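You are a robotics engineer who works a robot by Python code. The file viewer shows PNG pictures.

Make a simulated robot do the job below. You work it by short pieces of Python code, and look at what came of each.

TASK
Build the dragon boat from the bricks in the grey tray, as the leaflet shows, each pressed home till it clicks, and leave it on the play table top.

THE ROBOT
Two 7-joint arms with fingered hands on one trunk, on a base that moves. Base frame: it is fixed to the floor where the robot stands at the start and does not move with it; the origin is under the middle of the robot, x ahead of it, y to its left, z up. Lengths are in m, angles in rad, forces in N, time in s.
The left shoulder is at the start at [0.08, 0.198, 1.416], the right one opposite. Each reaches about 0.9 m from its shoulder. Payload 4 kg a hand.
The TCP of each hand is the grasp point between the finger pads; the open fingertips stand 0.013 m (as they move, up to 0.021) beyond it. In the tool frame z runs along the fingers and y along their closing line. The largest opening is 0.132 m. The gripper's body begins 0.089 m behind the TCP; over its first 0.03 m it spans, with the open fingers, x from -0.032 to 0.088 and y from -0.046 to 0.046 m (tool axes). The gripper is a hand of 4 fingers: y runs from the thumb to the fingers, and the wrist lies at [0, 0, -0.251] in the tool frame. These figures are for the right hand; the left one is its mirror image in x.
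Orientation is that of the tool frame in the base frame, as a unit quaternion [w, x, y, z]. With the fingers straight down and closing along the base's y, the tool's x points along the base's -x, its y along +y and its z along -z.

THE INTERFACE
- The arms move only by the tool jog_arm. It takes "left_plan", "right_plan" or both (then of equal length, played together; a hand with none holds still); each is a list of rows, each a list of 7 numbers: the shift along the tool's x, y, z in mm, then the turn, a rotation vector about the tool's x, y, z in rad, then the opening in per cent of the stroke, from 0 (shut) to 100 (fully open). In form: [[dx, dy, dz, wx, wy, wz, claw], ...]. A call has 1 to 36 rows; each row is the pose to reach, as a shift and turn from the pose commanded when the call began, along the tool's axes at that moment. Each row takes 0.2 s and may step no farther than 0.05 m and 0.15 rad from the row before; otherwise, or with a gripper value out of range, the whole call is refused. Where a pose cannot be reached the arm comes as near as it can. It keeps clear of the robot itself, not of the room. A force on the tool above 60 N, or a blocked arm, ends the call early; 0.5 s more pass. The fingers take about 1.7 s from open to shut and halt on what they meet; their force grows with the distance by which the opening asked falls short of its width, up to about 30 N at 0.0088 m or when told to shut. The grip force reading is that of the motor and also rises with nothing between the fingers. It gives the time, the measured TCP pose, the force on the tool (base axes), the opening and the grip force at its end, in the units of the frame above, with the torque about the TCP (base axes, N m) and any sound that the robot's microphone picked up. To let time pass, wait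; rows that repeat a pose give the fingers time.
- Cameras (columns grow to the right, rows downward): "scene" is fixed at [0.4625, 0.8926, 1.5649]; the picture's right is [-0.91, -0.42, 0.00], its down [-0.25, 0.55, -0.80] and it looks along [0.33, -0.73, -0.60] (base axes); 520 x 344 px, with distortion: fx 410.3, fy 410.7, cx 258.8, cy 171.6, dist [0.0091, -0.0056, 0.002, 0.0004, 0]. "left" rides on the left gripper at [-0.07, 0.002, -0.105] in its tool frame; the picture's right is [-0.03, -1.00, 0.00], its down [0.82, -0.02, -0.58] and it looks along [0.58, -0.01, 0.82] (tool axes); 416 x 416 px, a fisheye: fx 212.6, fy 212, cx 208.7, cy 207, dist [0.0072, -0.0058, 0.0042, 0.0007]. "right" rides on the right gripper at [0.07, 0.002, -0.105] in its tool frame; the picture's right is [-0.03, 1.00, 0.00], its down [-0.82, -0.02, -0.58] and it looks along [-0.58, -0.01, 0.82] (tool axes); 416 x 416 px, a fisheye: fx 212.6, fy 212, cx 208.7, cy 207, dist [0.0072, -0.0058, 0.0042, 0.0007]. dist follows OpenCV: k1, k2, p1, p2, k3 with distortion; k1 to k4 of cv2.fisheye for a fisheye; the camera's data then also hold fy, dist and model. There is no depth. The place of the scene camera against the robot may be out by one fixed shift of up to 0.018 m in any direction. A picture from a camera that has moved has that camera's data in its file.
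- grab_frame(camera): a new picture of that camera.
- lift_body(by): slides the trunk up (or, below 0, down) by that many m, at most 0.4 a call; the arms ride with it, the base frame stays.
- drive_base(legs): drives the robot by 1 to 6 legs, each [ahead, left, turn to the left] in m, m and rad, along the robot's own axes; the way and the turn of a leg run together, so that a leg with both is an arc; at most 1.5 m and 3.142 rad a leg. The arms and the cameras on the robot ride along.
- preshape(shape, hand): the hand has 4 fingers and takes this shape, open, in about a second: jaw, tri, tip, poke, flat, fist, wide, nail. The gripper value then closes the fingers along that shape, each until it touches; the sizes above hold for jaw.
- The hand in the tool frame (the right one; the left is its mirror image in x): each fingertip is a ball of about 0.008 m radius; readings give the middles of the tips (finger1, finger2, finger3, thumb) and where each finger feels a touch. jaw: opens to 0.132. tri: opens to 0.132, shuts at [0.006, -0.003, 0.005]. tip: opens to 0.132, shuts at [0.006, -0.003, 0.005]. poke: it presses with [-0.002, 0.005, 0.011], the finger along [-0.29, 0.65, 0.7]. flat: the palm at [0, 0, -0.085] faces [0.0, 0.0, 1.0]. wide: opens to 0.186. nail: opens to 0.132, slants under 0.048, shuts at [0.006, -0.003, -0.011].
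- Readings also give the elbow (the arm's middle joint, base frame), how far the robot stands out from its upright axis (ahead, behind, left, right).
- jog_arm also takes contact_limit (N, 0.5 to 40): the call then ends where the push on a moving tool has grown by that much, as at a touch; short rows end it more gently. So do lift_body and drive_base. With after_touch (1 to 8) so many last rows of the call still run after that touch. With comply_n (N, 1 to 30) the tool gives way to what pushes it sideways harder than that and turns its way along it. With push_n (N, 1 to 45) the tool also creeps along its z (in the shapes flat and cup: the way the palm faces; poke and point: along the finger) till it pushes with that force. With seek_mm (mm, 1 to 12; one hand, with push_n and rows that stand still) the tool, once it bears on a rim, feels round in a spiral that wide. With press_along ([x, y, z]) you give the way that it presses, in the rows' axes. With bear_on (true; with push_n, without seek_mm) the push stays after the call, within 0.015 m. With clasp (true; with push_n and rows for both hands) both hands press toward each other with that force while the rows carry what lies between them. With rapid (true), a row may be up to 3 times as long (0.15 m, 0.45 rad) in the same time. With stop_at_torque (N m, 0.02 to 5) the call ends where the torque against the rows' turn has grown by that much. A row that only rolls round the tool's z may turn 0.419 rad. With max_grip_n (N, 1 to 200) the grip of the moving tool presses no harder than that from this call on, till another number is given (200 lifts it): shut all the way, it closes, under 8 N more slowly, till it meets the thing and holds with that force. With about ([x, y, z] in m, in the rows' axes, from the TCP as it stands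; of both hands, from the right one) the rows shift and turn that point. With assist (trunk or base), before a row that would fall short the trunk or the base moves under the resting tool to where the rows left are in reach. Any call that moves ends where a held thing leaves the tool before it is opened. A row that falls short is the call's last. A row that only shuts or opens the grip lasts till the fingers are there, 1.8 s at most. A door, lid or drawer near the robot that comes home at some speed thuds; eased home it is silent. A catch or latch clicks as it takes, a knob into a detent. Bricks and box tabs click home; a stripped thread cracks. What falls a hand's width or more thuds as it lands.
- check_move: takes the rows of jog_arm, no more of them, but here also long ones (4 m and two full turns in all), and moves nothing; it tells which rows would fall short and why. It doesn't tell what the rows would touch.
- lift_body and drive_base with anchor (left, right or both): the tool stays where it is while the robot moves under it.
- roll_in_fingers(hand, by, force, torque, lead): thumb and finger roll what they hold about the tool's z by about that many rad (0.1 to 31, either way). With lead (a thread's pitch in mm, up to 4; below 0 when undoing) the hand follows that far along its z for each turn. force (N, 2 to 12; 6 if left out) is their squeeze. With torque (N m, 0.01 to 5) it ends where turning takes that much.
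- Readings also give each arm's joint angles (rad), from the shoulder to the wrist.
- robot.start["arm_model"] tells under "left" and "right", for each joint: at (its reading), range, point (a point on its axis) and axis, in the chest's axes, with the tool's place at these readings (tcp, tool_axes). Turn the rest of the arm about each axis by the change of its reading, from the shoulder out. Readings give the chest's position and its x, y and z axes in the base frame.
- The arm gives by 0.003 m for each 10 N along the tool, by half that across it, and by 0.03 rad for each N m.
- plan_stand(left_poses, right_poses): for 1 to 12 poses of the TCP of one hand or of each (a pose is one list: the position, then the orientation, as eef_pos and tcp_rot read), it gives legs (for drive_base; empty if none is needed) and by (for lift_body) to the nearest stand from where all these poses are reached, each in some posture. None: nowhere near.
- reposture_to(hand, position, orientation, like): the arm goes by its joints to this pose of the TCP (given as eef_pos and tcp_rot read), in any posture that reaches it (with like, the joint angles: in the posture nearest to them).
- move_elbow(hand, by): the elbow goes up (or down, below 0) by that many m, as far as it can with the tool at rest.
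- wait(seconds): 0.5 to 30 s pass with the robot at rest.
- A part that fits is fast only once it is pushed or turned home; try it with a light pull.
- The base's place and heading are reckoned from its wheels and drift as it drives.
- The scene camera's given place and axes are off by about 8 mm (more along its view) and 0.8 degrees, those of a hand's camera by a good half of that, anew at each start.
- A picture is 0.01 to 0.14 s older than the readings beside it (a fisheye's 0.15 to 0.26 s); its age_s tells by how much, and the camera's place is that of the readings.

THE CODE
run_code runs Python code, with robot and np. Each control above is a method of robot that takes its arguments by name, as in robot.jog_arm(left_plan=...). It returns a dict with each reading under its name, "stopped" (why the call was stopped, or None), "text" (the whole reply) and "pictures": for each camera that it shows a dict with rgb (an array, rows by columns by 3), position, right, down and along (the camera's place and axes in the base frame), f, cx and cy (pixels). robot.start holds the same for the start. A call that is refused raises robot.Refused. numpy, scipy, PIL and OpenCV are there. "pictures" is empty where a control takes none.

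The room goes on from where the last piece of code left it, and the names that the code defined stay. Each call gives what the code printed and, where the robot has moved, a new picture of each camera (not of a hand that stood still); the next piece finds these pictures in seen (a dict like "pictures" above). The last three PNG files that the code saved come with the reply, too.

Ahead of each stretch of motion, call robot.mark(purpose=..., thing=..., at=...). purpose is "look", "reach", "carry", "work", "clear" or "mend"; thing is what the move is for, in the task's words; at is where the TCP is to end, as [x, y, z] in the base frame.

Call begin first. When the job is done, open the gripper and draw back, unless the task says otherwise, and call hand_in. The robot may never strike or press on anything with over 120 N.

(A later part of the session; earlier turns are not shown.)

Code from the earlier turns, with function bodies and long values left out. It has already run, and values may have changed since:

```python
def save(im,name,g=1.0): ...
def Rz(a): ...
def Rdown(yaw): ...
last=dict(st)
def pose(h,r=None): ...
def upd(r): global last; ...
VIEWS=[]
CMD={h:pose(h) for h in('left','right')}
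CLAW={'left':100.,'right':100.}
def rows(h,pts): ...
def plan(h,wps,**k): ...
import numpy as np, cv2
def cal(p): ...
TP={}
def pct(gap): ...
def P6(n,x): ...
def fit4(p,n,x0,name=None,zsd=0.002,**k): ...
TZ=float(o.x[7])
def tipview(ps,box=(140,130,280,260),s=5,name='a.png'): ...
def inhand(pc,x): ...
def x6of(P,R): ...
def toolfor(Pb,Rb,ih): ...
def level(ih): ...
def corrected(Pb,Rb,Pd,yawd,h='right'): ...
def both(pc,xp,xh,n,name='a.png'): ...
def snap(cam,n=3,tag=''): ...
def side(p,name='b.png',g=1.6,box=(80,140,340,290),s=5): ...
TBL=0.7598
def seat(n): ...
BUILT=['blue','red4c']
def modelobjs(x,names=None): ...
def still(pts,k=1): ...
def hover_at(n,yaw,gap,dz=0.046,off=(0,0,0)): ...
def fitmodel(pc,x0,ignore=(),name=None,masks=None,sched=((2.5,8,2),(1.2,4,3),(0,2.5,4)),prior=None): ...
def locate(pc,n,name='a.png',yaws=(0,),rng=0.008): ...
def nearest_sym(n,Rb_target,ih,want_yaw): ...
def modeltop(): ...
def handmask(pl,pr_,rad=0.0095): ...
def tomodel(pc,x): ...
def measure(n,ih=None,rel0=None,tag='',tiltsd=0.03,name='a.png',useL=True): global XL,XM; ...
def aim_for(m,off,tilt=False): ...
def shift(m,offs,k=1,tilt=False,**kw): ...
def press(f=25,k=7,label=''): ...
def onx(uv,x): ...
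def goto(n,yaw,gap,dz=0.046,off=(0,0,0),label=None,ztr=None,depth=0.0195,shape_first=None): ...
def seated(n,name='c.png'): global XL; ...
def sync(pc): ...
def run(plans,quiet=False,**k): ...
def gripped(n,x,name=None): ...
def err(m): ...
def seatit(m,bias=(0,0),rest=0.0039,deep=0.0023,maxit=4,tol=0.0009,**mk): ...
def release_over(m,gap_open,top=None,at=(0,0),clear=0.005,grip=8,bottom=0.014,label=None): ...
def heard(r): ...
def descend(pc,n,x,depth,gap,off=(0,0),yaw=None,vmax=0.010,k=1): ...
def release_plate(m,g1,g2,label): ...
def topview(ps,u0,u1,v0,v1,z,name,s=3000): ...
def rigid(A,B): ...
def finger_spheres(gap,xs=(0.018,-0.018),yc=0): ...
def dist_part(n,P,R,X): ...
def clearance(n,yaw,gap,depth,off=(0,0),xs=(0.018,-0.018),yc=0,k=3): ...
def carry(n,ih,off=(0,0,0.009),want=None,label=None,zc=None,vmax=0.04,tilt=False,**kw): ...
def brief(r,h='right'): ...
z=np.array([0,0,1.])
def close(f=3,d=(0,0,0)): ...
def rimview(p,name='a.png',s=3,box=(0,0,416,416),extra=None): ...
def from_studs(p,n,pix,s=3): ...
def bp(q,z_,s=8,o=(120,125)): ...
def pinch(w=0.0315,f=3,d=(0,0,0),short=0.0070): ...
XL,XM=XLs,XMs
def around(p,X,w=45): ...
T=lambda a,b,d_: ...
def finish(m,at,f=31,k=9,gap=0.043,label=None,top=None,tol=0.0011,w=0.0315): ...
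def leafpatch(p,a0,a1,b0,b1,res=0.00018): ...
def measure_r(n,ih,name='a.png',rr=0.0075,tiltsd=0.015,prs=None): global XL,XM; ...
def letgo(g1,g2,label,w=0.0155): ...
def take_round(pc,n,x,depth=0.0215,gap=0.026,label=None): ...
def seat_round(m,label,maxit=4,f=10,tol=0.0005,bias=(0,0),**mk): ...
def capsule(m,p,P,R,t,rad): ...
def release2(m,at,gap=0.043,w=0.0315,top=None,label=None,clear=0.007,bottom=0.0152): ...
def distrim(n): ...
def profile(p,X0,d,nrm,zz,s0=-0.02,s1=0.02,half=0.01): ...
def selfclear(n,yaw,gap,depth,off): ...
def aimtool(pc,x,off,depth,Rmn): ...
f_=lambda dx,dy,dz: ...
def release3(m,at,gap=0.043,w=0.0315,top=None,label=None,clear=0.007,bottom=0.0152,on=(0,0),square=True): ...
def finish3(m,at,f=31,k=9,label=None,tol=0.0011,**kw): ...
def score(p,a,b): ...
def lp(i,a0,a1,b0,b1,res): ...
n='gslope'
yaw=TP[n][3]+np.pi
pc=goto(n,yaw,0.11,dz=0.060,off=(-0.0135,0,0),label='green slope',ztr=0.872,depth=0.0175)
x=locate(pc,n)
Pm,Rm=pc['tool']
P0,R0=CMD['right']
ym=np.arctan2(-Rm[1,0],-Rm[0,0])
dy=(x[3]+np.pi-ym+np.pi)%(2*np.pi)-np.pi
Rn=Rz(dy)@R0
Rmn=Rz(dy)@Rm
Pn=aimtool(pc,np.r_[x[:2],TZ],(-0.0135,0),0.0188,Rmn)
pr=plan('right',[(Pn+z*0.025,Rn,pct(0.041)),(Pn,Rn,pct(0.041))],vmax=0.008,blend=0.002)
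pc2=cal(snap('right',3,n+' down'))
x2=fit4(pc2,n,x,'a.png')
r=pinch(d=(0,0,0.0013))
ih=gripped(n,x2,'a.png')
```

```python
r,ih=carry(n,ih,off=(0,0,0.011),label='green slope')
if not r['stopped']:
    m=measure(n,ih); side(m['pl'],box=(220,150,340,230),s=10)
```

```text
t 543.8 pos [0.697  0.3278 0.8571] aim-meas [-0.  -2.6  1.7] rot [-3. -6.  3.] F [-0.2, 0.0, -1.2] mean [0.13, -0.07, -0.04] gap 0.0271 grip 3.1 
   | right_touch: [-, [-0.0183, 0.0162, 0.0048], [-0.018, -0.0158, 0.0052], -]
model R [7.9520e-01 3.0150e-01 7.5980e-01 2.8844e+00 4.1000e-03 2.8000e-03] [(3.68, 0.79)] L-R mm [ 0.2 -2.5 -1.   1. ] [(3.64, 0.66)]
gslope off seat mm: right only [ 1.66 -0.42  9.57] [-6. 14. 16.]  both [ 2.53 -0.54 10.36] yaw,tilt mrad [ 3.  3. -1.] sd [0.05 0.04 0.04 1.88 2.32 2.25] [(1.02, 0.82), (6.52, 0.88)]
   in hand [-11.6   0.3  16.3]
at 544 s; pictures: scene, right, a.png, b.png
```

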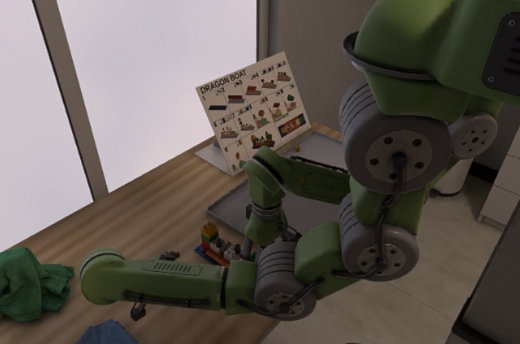

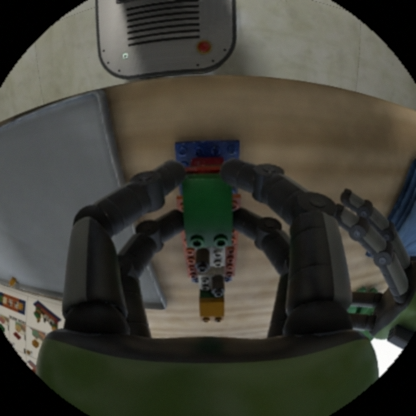

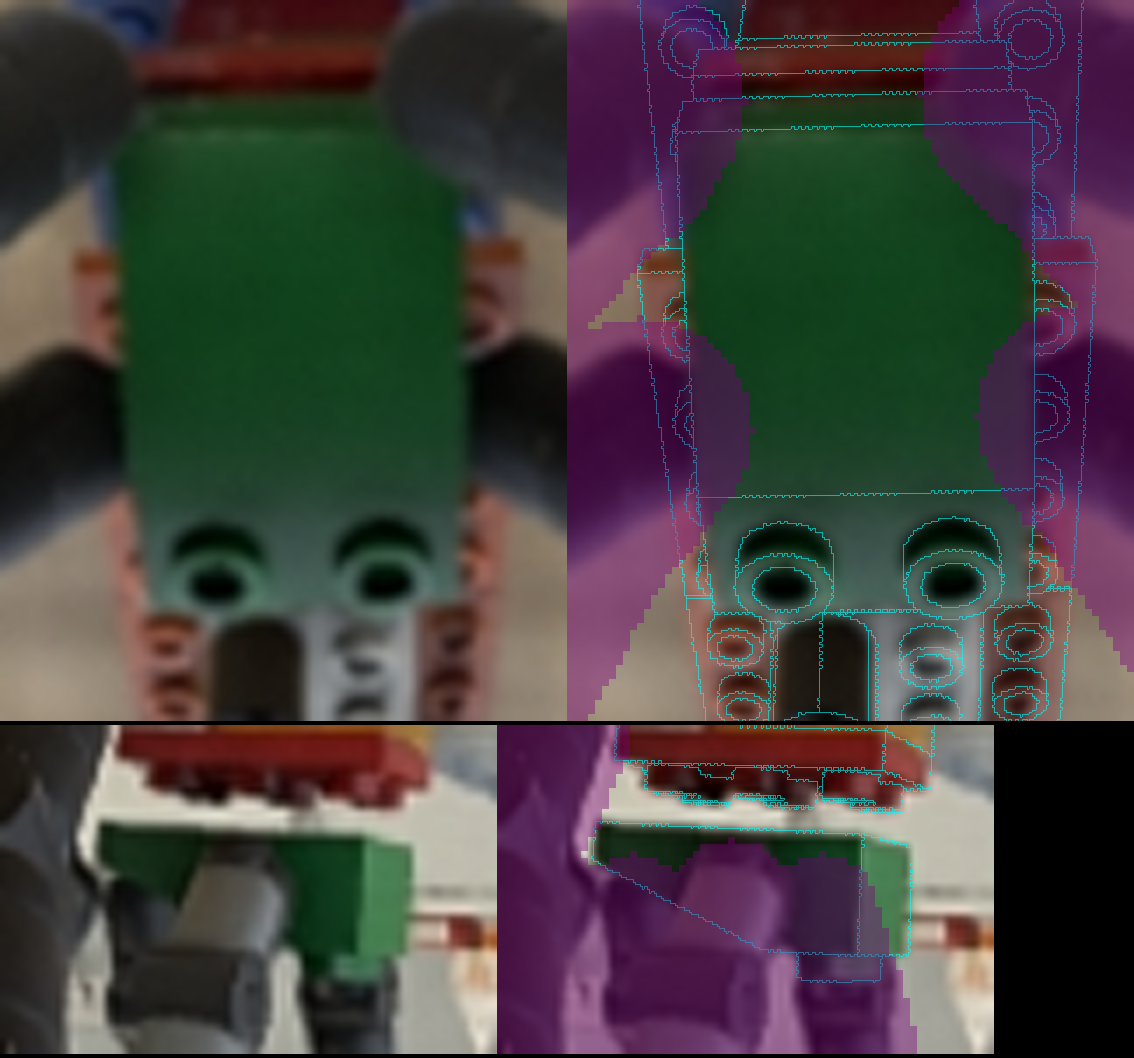

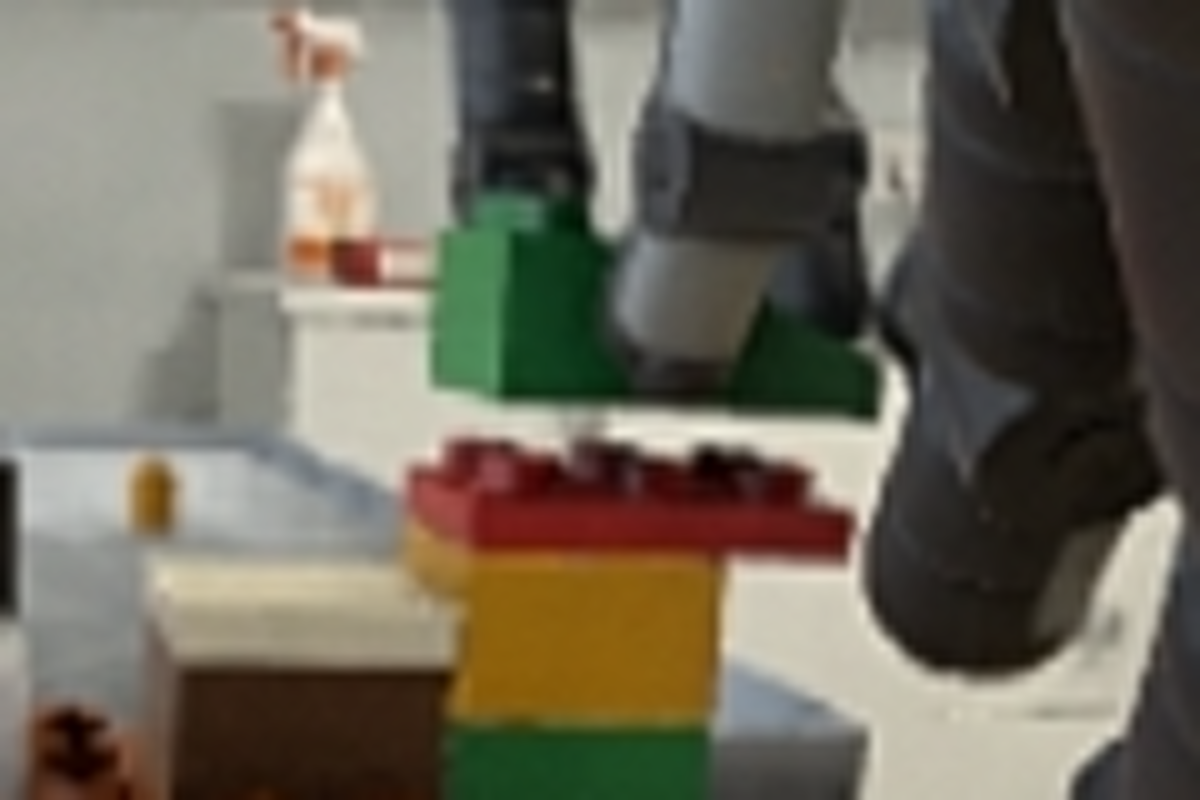

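```python
m,ok=seatit(m,tiltsd=0.015,rest=0.0037); print(ok,last['right_force']); side(m['pl'],box=(220,150,340,230),s=10)
```

```text
t 544.8 pos [0.6973 0.325  0.8525] aim-meas [ 1.5 -0.7  1.2] rot [-3. -6.  0.] F [0.0, 0.7, 1.2] mean [0.3, 0.12, 0.02] gap 0.0271 grip 2.9 
   | right_touch: [-, [-0.0191, 0.0162, 0.0048], [-0.0176, -0.0155, 0.0047], -]
model R [7.9460e-01 3.0010e-01 7.5940e-01 2.8833e+00 2.0000e-04 5.6000e-03] [(3.54, 0.78)] L-R mm [ 0.7 -0.8 -0.7  1.4] [(3.33, 0.66)]
gslope off seat mm: right only [ 0.33 -0.14  4.18] [-2.  4. 14.]  both [ 0.96 -0.04  4.7 ] yaw,tilt mrad [-9. 14. -2.] sd [0.07 0.04 0.06 2.14 2.82 2.79] [(1.03, 0.85), (7.41, 0.51)]
   in hand [-11.8   0.1  16.6]
t 545.7 pos [0.6992 0.3252 0.8533] aim-meas [ 0.4 -1.2  1. ] rot [-1. -4. -0.] F [-0.1, 0.6, 0.1] mean [0.29, 0.24, -0.34] gap 0.0271 grip 2.8 
   | right_touch: [-, [-0.0177, 0.0164, 0.0049], [-0.0184, -0.0157, 0.005], -]
model R [7.9430e-01 2.9980e-01 7.5980e-01 2.8851e+00 7.0000e-04 4.3000e-03] [(3.64, 0.75)] L-R mm [ 0.9 -0.7 -1.  -2.2] [(3.36, 0.66)]
gslope off seat mm: right only [-1.01 -0.64  4.88] [9. 1. 0.]  both [-0.35 -0.63  5.44] yaw,tilt mrad [  6.   4. -17.] sd [0.07 0.04 0.06 2.16 2.47 2.85] [(1.08, 0.84), (6.49, 0.66)]
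   in hand [-11.3   0.3  16.2]
t 546.8 pos [0.6972 0.3249 0.8502] aim-meas [ 2.  -1.3  1. ] rot [-1. -4. -4.] F [-0.5, -0.7, 1.1] mean [0.21, 0.21, 0.6] gap 0.0271 grip 3.4 
   | right_touch: [-, [-0.0183, 0.0163, 0.0047], [-0.0183, -0.016, 0.0055], -]
model R [ 7.9430e-01  2.9940e-01  7.5980e-01  2.8844e+00 -2.1000e-03  2.1000e-03] [(3.76, 0.77)] L-R mm [ 0.7 -0.5 -1.   0.3] [(3.6, 0.65)]
gslope off seat mm: right only [-0.99 -0.08  2.78] [-10.  15.  12.]  both [-0.23 -0.07  3.48] yaw,tilt mrad [-10.  16.  -0.] sd [0.06 0.04 0.06 2.13 2.64 2.85] [(1.09, 0.85), (5.29, 0.68)]
   in hand [-11.9   0.1  16.4]
=> on its studs
True [-0.5, -0.7, 1.1]
at 547 s; pictures: scene, right, b.png
```

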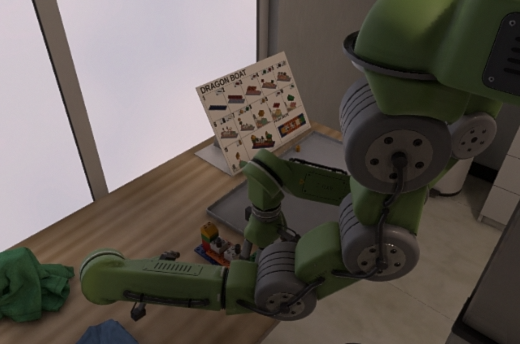

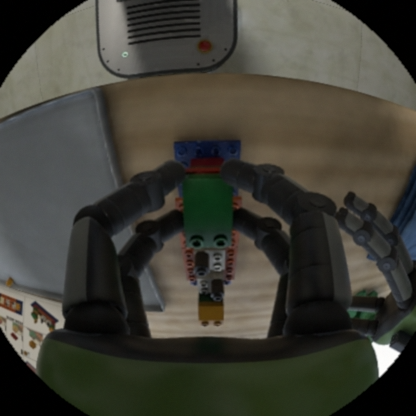

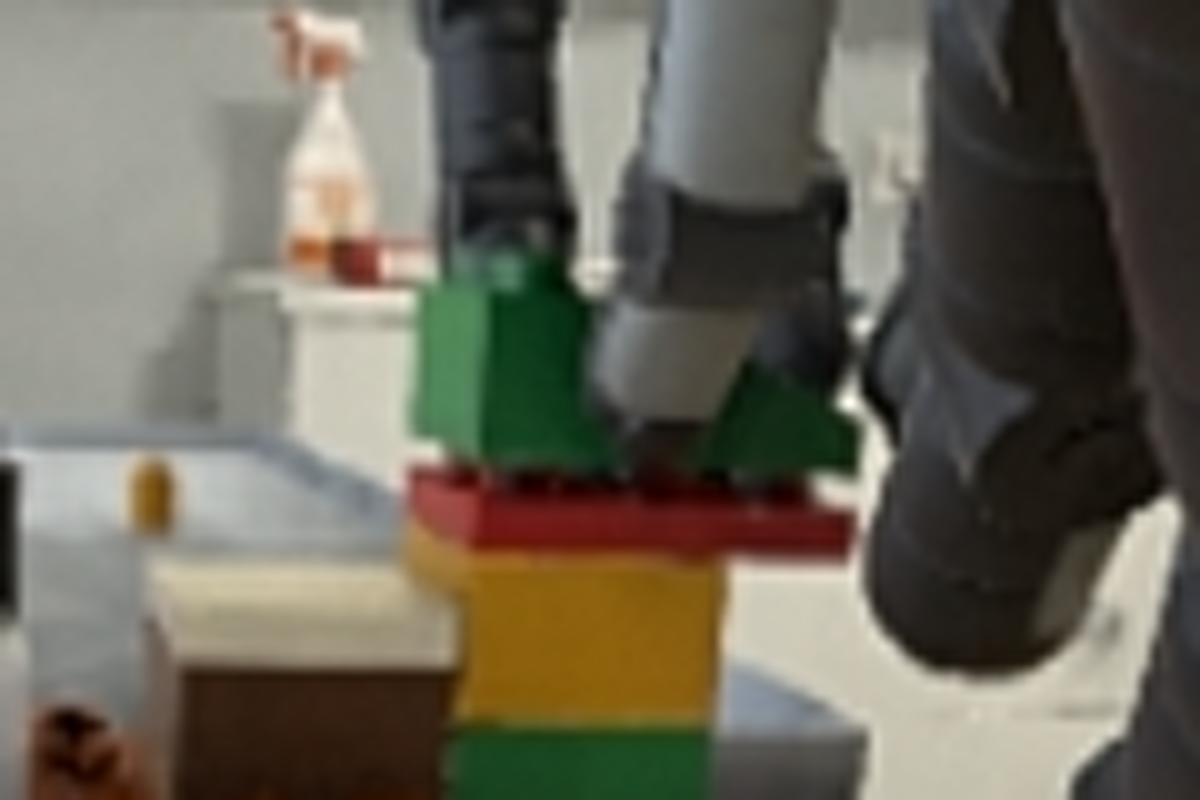

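```python
m2,ok=finish3(m,(-0.018,0),f=33,k=10,label='green slope',on=(-0.0045,0),clear=0.005); print(ok)
side(cal(VIEWS[-1]) if 'tool' not in VIEWS[-1] else VIEWS[-1],'c.png',box=(220,150,340,230),s=10)
```

```text
opened [0.0292 0.0306 0.0298 0.0299] turn -0.005 shift [-1.5  0.6  0. ]
t 549.9 pos [0.6964 0.3269 0.8795] aim-meas [ 1.2 -2.7 -0.7] rot [-3. -6.  1.] F [0.3, -0.1, -0.5] mean None gap 0.012 grip 0.0 
model R [7.9420e-01 3.0000e-01 7.5960e-01 2.8814e+00 1.5000e-03 4.3000e-03] [(3.54, 0.78)] L-R mm [ 0.7 -0.4 -0.6  0.5] [(3.48, 0.66)]
gslope off seat mm: right only [1.   1.43 3.94] [-55. 133. -79.]  both [1.06 1.33 4.35] yaw,tilt mrad [-45. 121. -59.] sd [0.04 0.06 0.05 3.22 3.17 2.65] [(0.88, 0.83), (4.81, 0.74)]
   in hand [-13.   -2.7  43.9]
NOT PRESSED
False
at 550 s; pictures: scene, right, a.png, b.png, c.png
```

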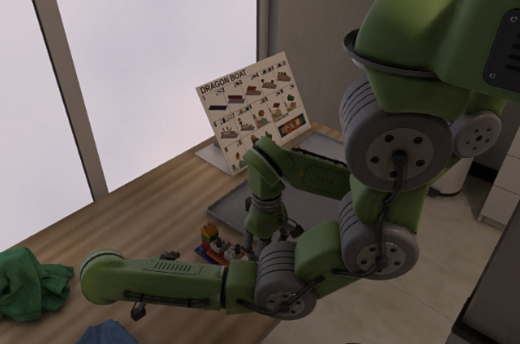

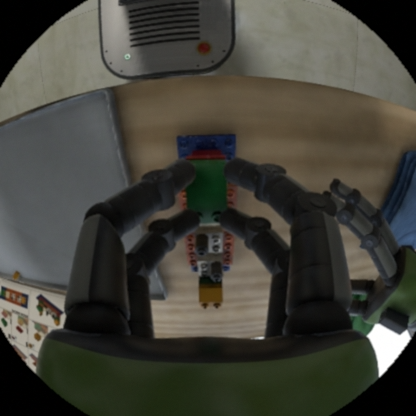

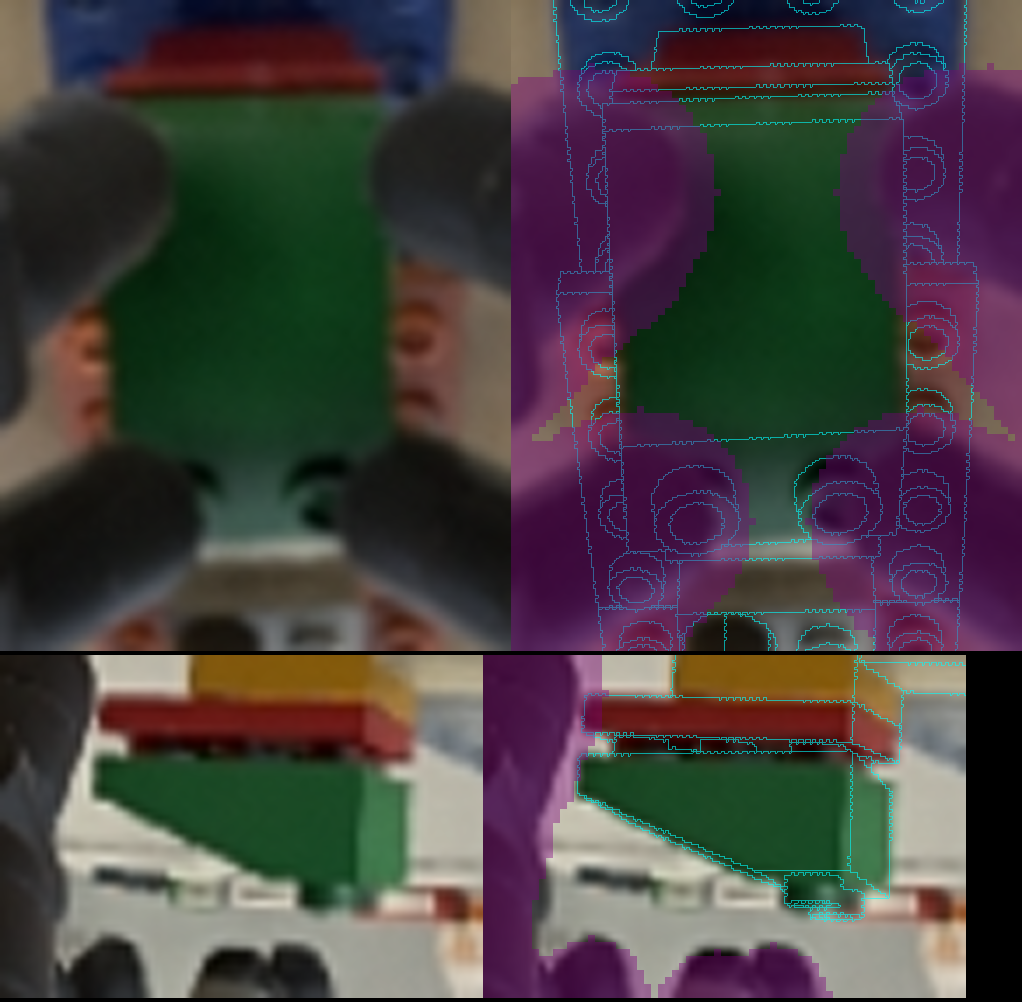

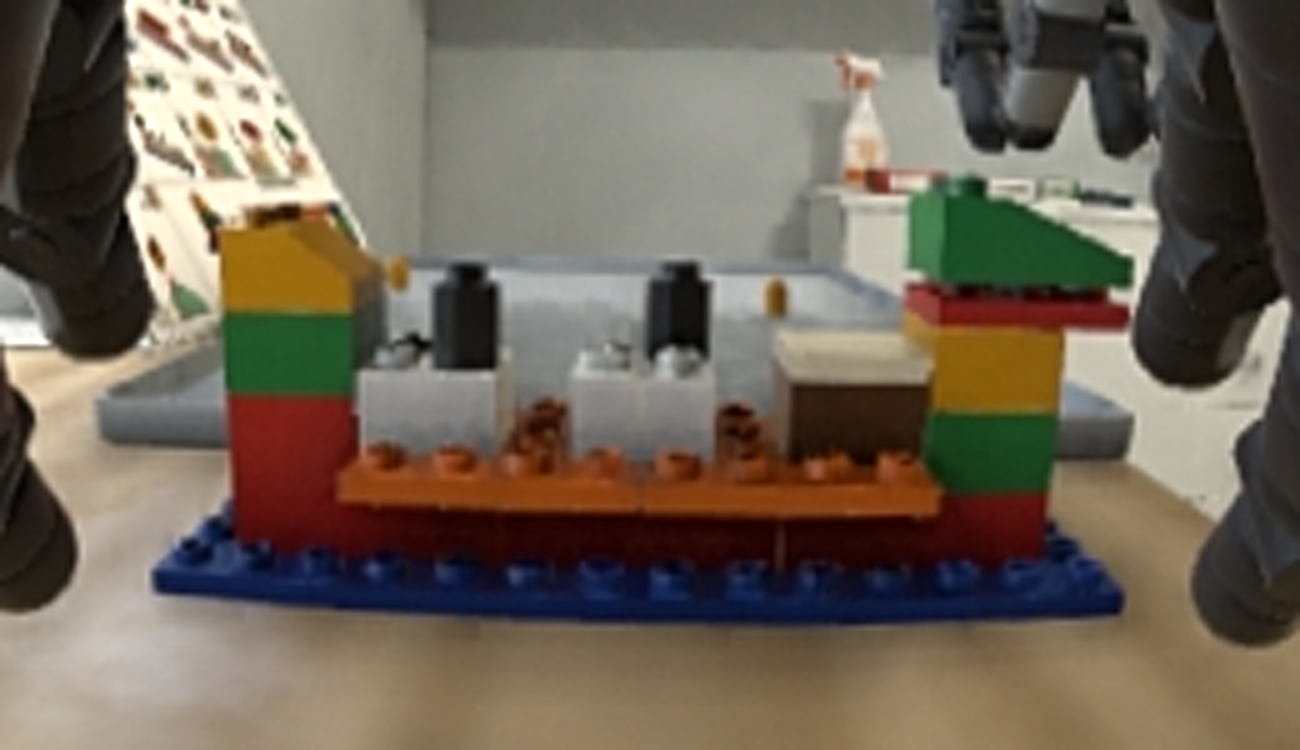

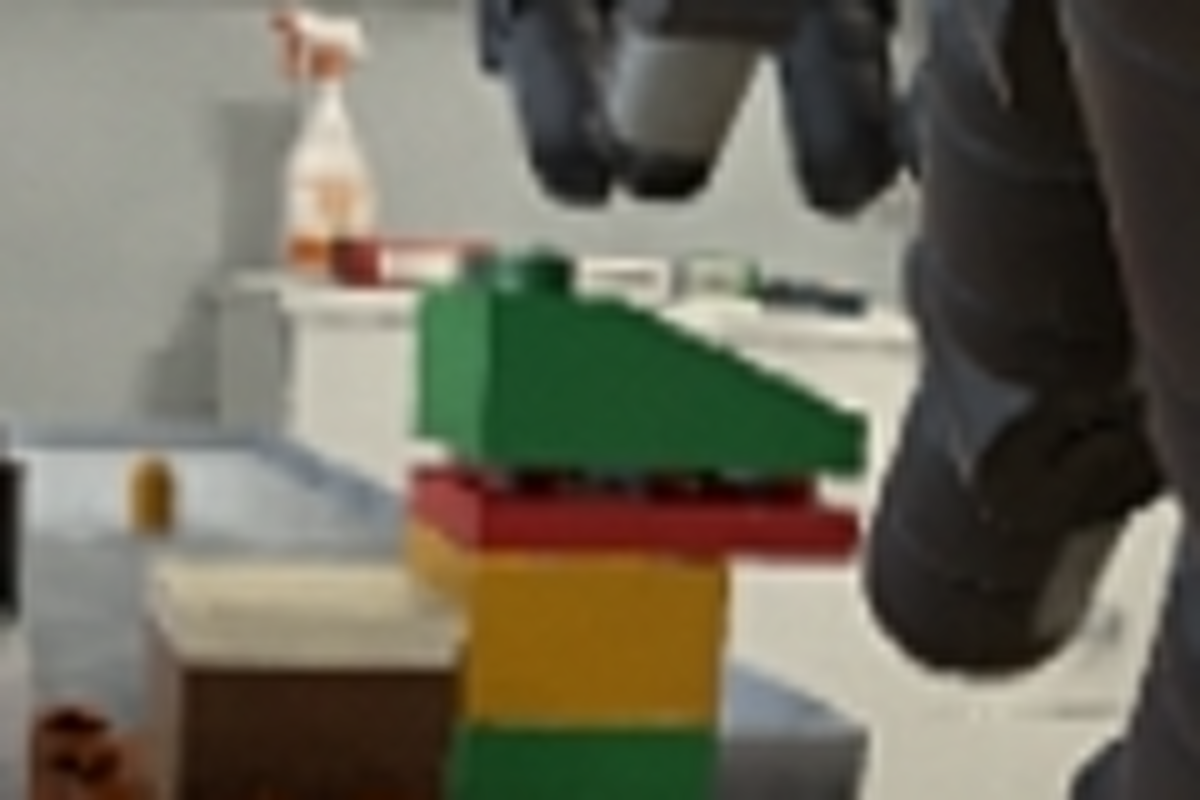

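```python
m2=measure(n,rel0=m['rel'],tiltsd=0.004)
p=m2['pr']; save(cv2.resize(p['rgb'][125:245,150:265],None,fx=9,fy=9,interpolation=cv2.INTER_CUBIC),'b.png',2.0)
```

```text
model R [7.9400e-01 3.0000e-01 7.5970e-01 2.8806e+00 7.0000e-04 5.1000e-03] [(3.51, 0.78)] L-R mm [ 0.8 -0.4 -0.7  2.4] [(3.53, 0.66)]
gslope off seat mm: right only [-0.68 -0.36  1.79] [ 9. -2. -1.]  both [ 0.36 -0.22  3.57] yaw,tilt mrad [-0. -2. -6.] sd [0.04 0.06 0.05 3.1  3.05 2.12] [(0.89, 0.81), (4.22, 0.84)]
   in hand [-13.6  -1.   44.5]
at 550 s; pictures: a.png, b.png
```

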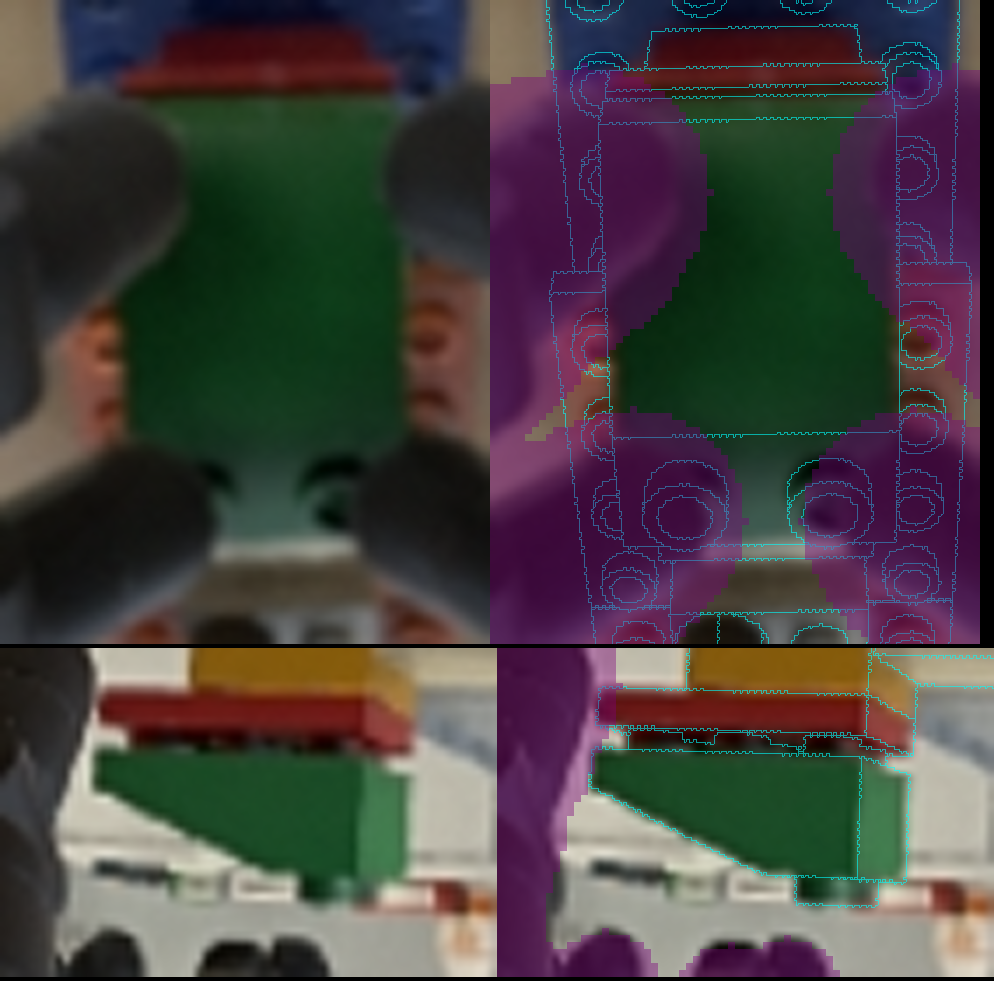

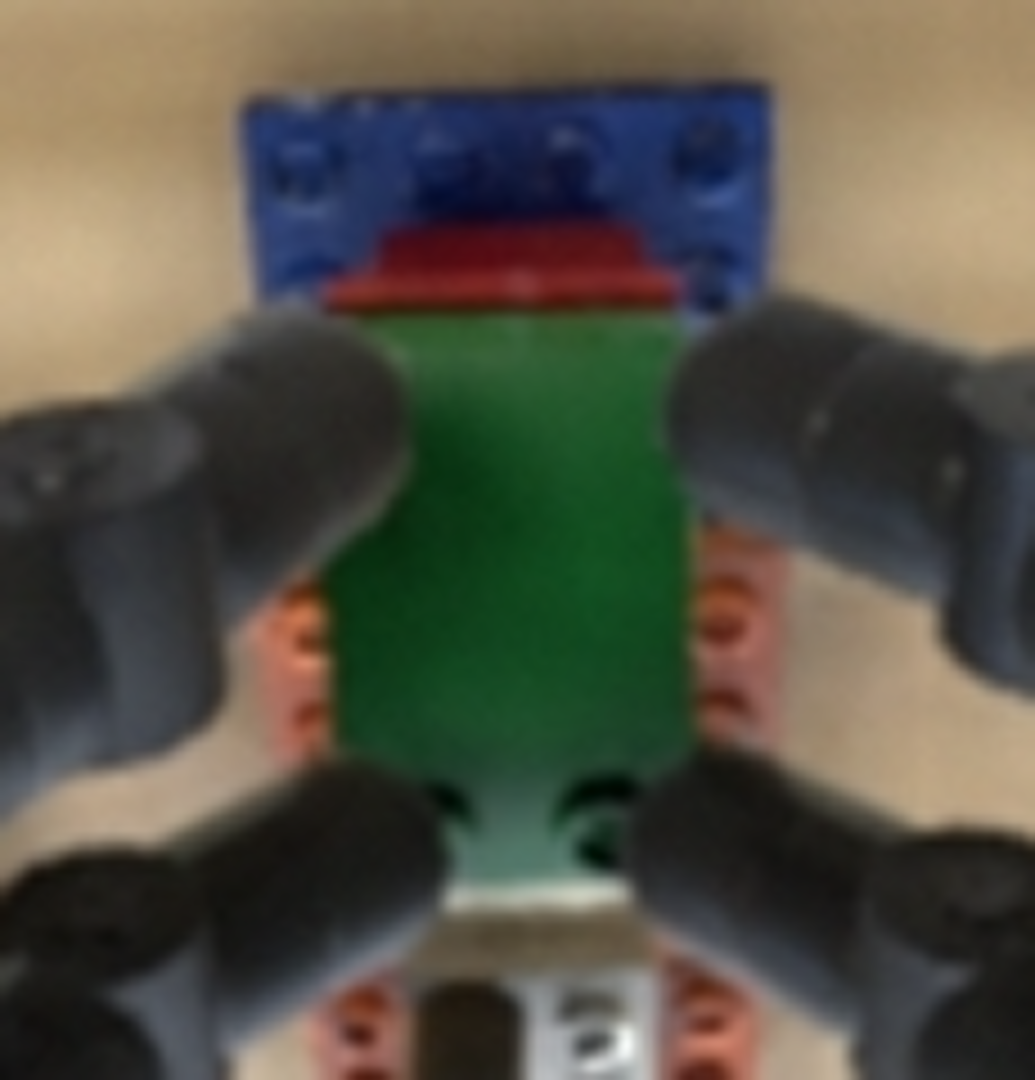

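```python
P0,R0=CMD['right']; P1=P0+R0@np.array([0.0003,-0.0015,0])
robot.mark(purpose='work',thing='green slope',at=list(map(float,P1-[0,0,0.013])))
r=run({'right':[(P1,R0,0)]*11},push_n=34); print(r['right_fingertips'])
side(cal(snap('left',3,n+' pressed')),'c.png',box=(220,150,340,230),s=10)
```

```text
t 552.5 pos [0.6961 0.3279 0.8624] aim-meas [ 0.9 -5.1 16.4] rot [-7. 27.  3.] F [-5.4, -1.5, 32.4] mean [-3.45, -1.91, 23.49] gap 0.0001 grip 8.0 
   | right_touch: [-, -, [-0.0209, -0.0034, 0.0101], -]
   | heard: click
[[0.0179, 0.0081, 0.0052], [-0.0193, 0.0035, 0.0032], [-0.0188, -0.0056, 0.004], [0.0173, -0.0035, 0.0052]]
at 553 s; pictures: scene, right, c.png
```

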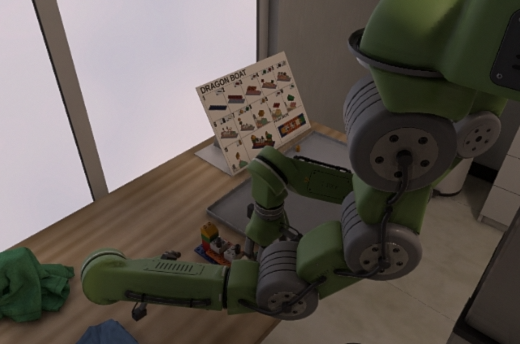

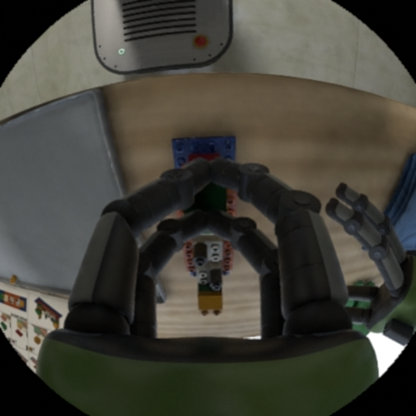

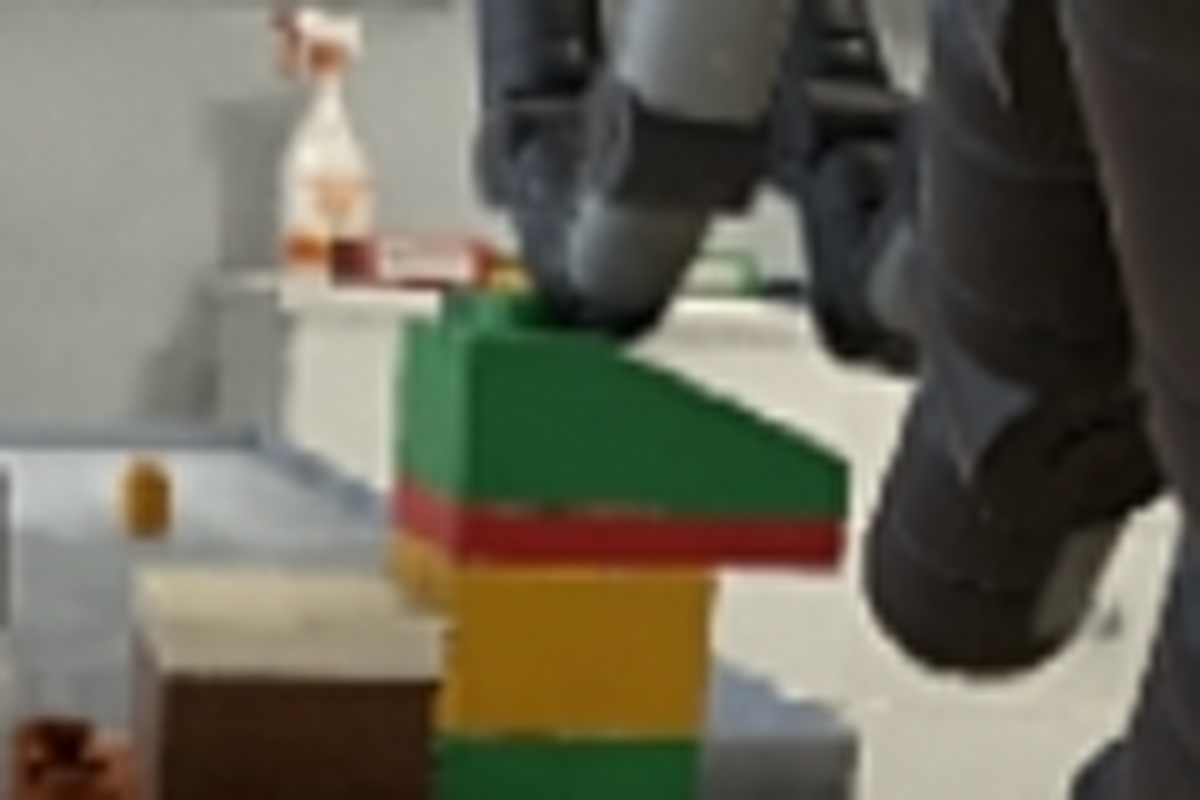

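```python
BUILT.append('gslope'); n='yr2'
_,Pm_,Rm_=P6('m',np.r_[XM[:2],TBL,XM[3],0,0]); TH=float((XM[3]+2*np.pi)%(2*np.pi)-np.pi); print(TH)
P0,R0=CMD['right']
for yw in(-1.5,-1.55,-1.6,-1.65,-1.7,-1.83):
    out=[]
    for nn in('yr2','yr1'):
        Rt=Rdown(yw); Pt=Pm_+Rm_@seat(nn)-Rt@np.array([0.019,0,0.020])
        out.append(robot.check_move(right_plan=rows('right',[(P0+z*0.04,R0,0),(Pt+z*0.02,Rt,10),(Pt,Rt,10)]))['text'].split('\n')[0][:170])
    print(yw,out)
print(clearance('yr2',-1.55,0.026,0.021,(0.018,0)))
for yw in(-0.25,-0.4,-0.1): print(yw,clearance('yr1',yw,0.026,0.021,(0.018,0)))
for nn,yw in(('yr2',-1.55),('yr1',-0.25)):
    Ph,Rh,g=hover_at(nn,yw,0.026,0.021,(0.018,0,0)); print(robot.check_move(right_plan=rows('right',[(P0+z*0.04,R0,0),(Ph+z*0.06,Rh,20),(Ph,Rh,20)]))['text'].split('\n')[0][:200])
```

```text
-0.26096112700493634
-1.5 ['every row is in reach', 'every row is in reach']
-1.55 ['every row is in reach', 'every row is in reach']
-1.6 ['every row is in reach', 'every row is in reach']
-1.65 ['every row is in reach', 'every row is in reach']
-1.7 ['every row is in reach', 'every row is in reach']
-1.83 ['every row is in reach', 'every row is in reach']
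[('rim0', 38.7), ('rim3', 179.2), ('yr1', 207.1)]
-0.25 [('rim2', 7.4), ('rim3', 88.3), ('yr2', 252.4)]
-0.4 [('rim2', 3.8), ('rim3', 83.6), ('yr2', 258.2)]
-0.1 [('rim2', 4.2), ('rim3', 88.9), ('yr2', 246.3)]
every row is in reach
every row is in reach
at 553 s; pictures: scene
```

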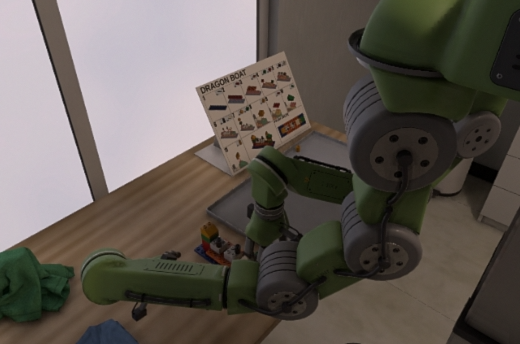

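```python
pc=goto(n,-1.3,0.026,dz=0.05,off=(0.018,0,0),label='yellow round brick',depth=0.021)
seated('gslope')
x=locate(pc,n); print(inhand(pc,x)[0]*1000)
```

```text
t 555.8 pos [ 0.6067 -0.1046  0.8146] aim-meas [ 3.1 -3.  -1.8] rot [-2. -3.  4.] F [0.6, 0.2, 0.2] mean [0.35, 0.15, -0.33] gap 0.0272 grip 0.2 
gslope side check: along 0.49 mm, up -0.02 mm, pitch -11 mrad [(3.26, 0.67)] [(3.73, 0.66)] model moved [ 0.2 -0.4 -0.1  0.1]
yr2 [ 0.6044 -0.0904  0.7591 -0.    ] [0.08 0.21 0.5  0.1 ] [(3.23, 0.66)]
[13.68096448  2.41107945 54.93141721]
at 556 s; pictures: scene, right, c.png, a.png
```

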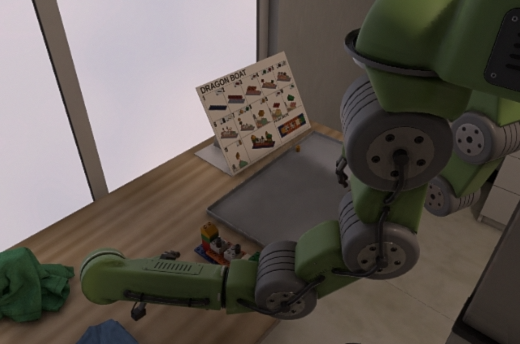

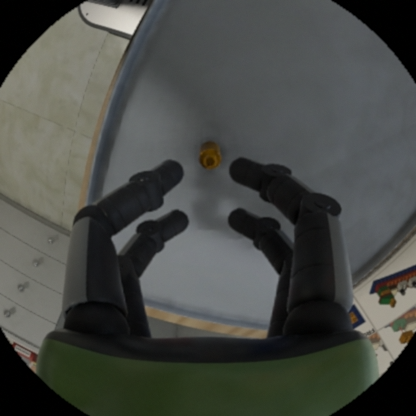

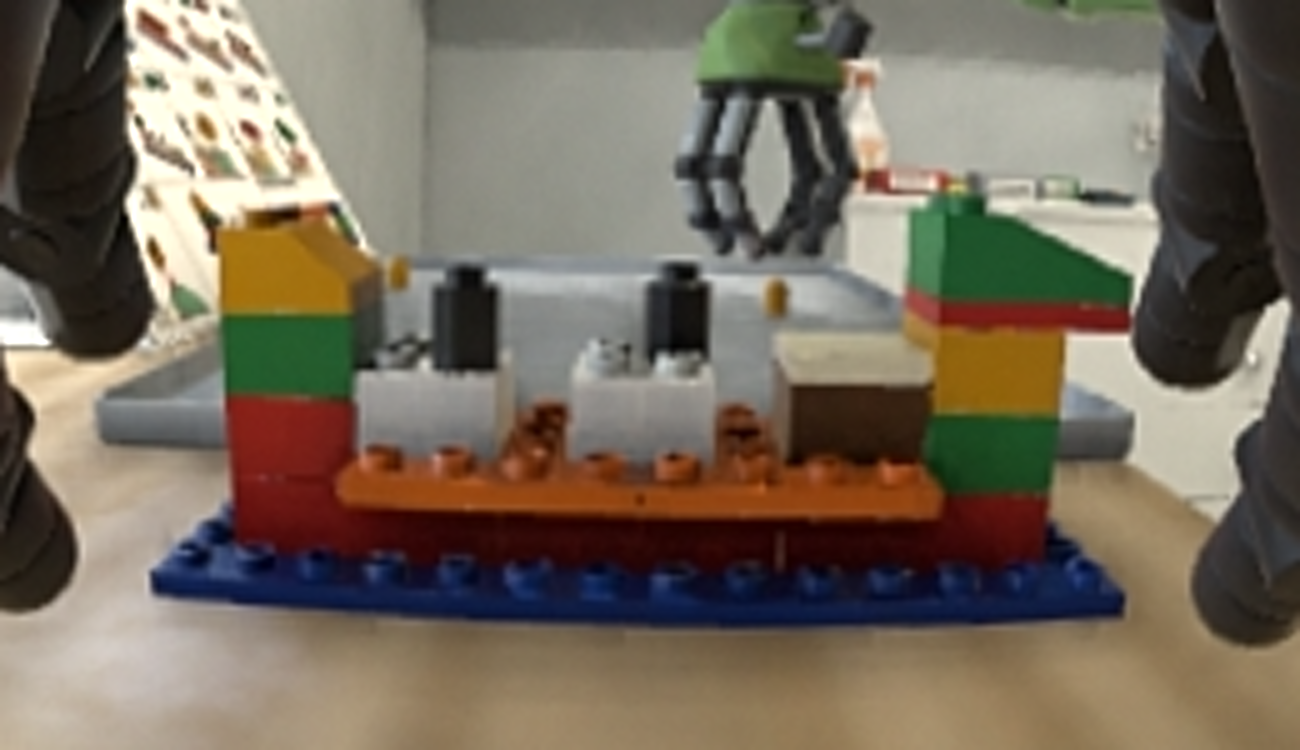

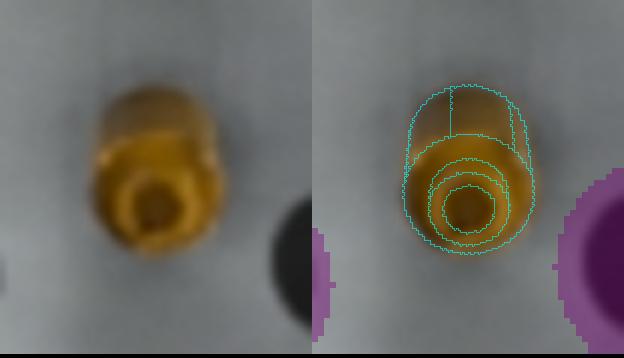

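```python
x=fit4(pc,n,np.r_[x[:2],TZ,0],None,zsd=0.0002); x[2]=TZ; print(inhand(pc,x)[0]*1000)
ih=take_round(pc,n,x,depth=0.021); print(ih)
```

```text
yr2 [ 0.604  -0.0889  0.7627 -0.    ] [0.06 0.1  0.19 0.1 ] [(3.29, 0.64)]
[15.22881518  2.39201494 51.17852265]
t 557.3 pos [ 0.6104 -0.1058  0.7831] aim-meas [ 1.1 -2.6 -0.1] rot [-1. -2.  4.] F [-0.7, -0.2, 0.5] mean [0.46, 0.04, -0.25] gap 0.0272 grip 0.0 
yr2 [ 0.6049 -0.0898  0.7624 -0.    ] [0.05 0.13 0.25 0.1 ] [(2.85, 0.6)]
[16.34567678 -0.35272544 19.63967974] 0.0
t 558.2 pos [ 0.6102 -0.107   0.7836] aim-meas [ 1.4 -2.5 -0.6] rot [-1. -2.  4.] F [-0.6, -1.2, 0.1] mean [0.03, -0.06, 0.16] gap 0.0272 grip 0.1 
yr2 [ 0.6051 -0.0911  0.7626 -0.    ] [0.06 0.14 0.25 0.1 ] [(2.64, 0.55)]
[16.23968778 -0.27382716 20.46575588]
None
at 558 s; pictures: scene, right, a.png
```

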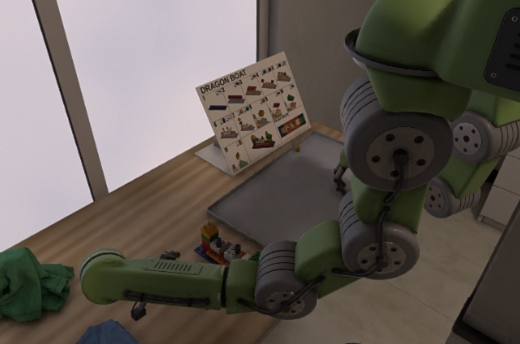

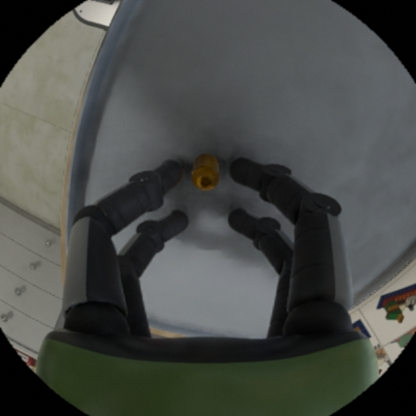

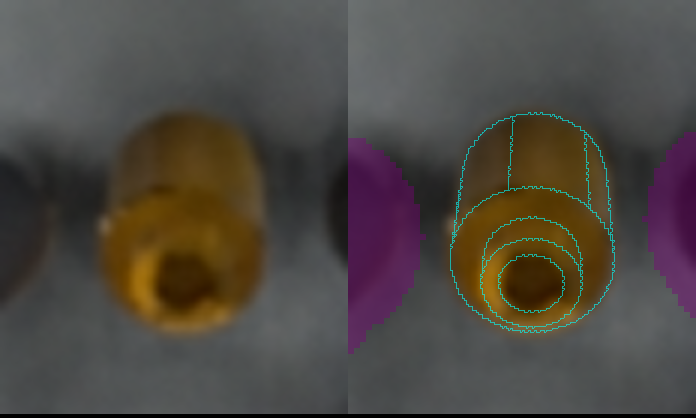

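```python
P0,R0=CMD['right']; P0=P0+R0@np.array([-0.0014,-0.0002,0])
r=run({'right':[(P0,R0,CLAW['right']),(P0,R0,pct(0.005)),(P0,R0,pct(0.005))]},max_grip_n=3); print(r['right_fingertips'])
pc3=cal(snap('right',3,n+' pinch')); x3=fit4(pc3,n,np.r_[0.605,-0.0905,TZ,0],'a.png',zsd=0.0003); t=inhand(pc3,x3)[0]; print(t*1000)
if abs(t[0]-0.018)<0.002:
    r=run({'right':[(P0,R0,0)]},max_grip_n=9); print(r['right_fingertips'])
    pc4=cal(snap('right',3,n+' grip')); tipview([pc3,pc4],box=(170,135,245,200),s=10,name='b.png')
```

```text
t 559.7 pos [ 0.6097 -0.1077  0.7828] aim-meas [ 2.1 -3.2  0.2] rot [-1. -2.  4.] F [-0.2, 0.7, -0.7] mean [0.0, -0.17, 0.07] gap 0.013 grip 3.4 
   | right_touch: [[0.0183, 0.0069, 0.0057], -, -, [0.019, -0.0073, 0.0045]]
[[0.0186, 0.0142, 0.0051], [-0.0177, 0.0094, 0.0032], [-0.0182, -0.01, 0.003], [0.0178, -0.014, 0.005]]
yr2 [ 0.6043 -0.0897  0.7625  0.    ] [0.06 0.13 0.25 0.1 ] [(2.25, 0.66)]
[18.73726759 -0.35833938 20.08892952]
t 560.4 pos [ 0.6097 -0.1077  0.7829] aim-meas [ 2.1 -3.2  0.1] rot [-1. -2.  4.] F [-0.5, -0.8, 0.6] mean [0.41, -0.62, 0.53] gap 0.0117 grip 9.5 
   | right_touch: [[0.0189, 0.0073, 0.0047], -, -, [0.019, -0.0079, 0.0046]]
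[[0.0181, 0.0132, 0.0051], [-0.0179, 0.0066, 0.0018], [-0.0185, -0.0058, 0.0023], [0.0178, -0.014, 0.005]]
at 560 s; pictures: scene, right, a.png, b.png
```

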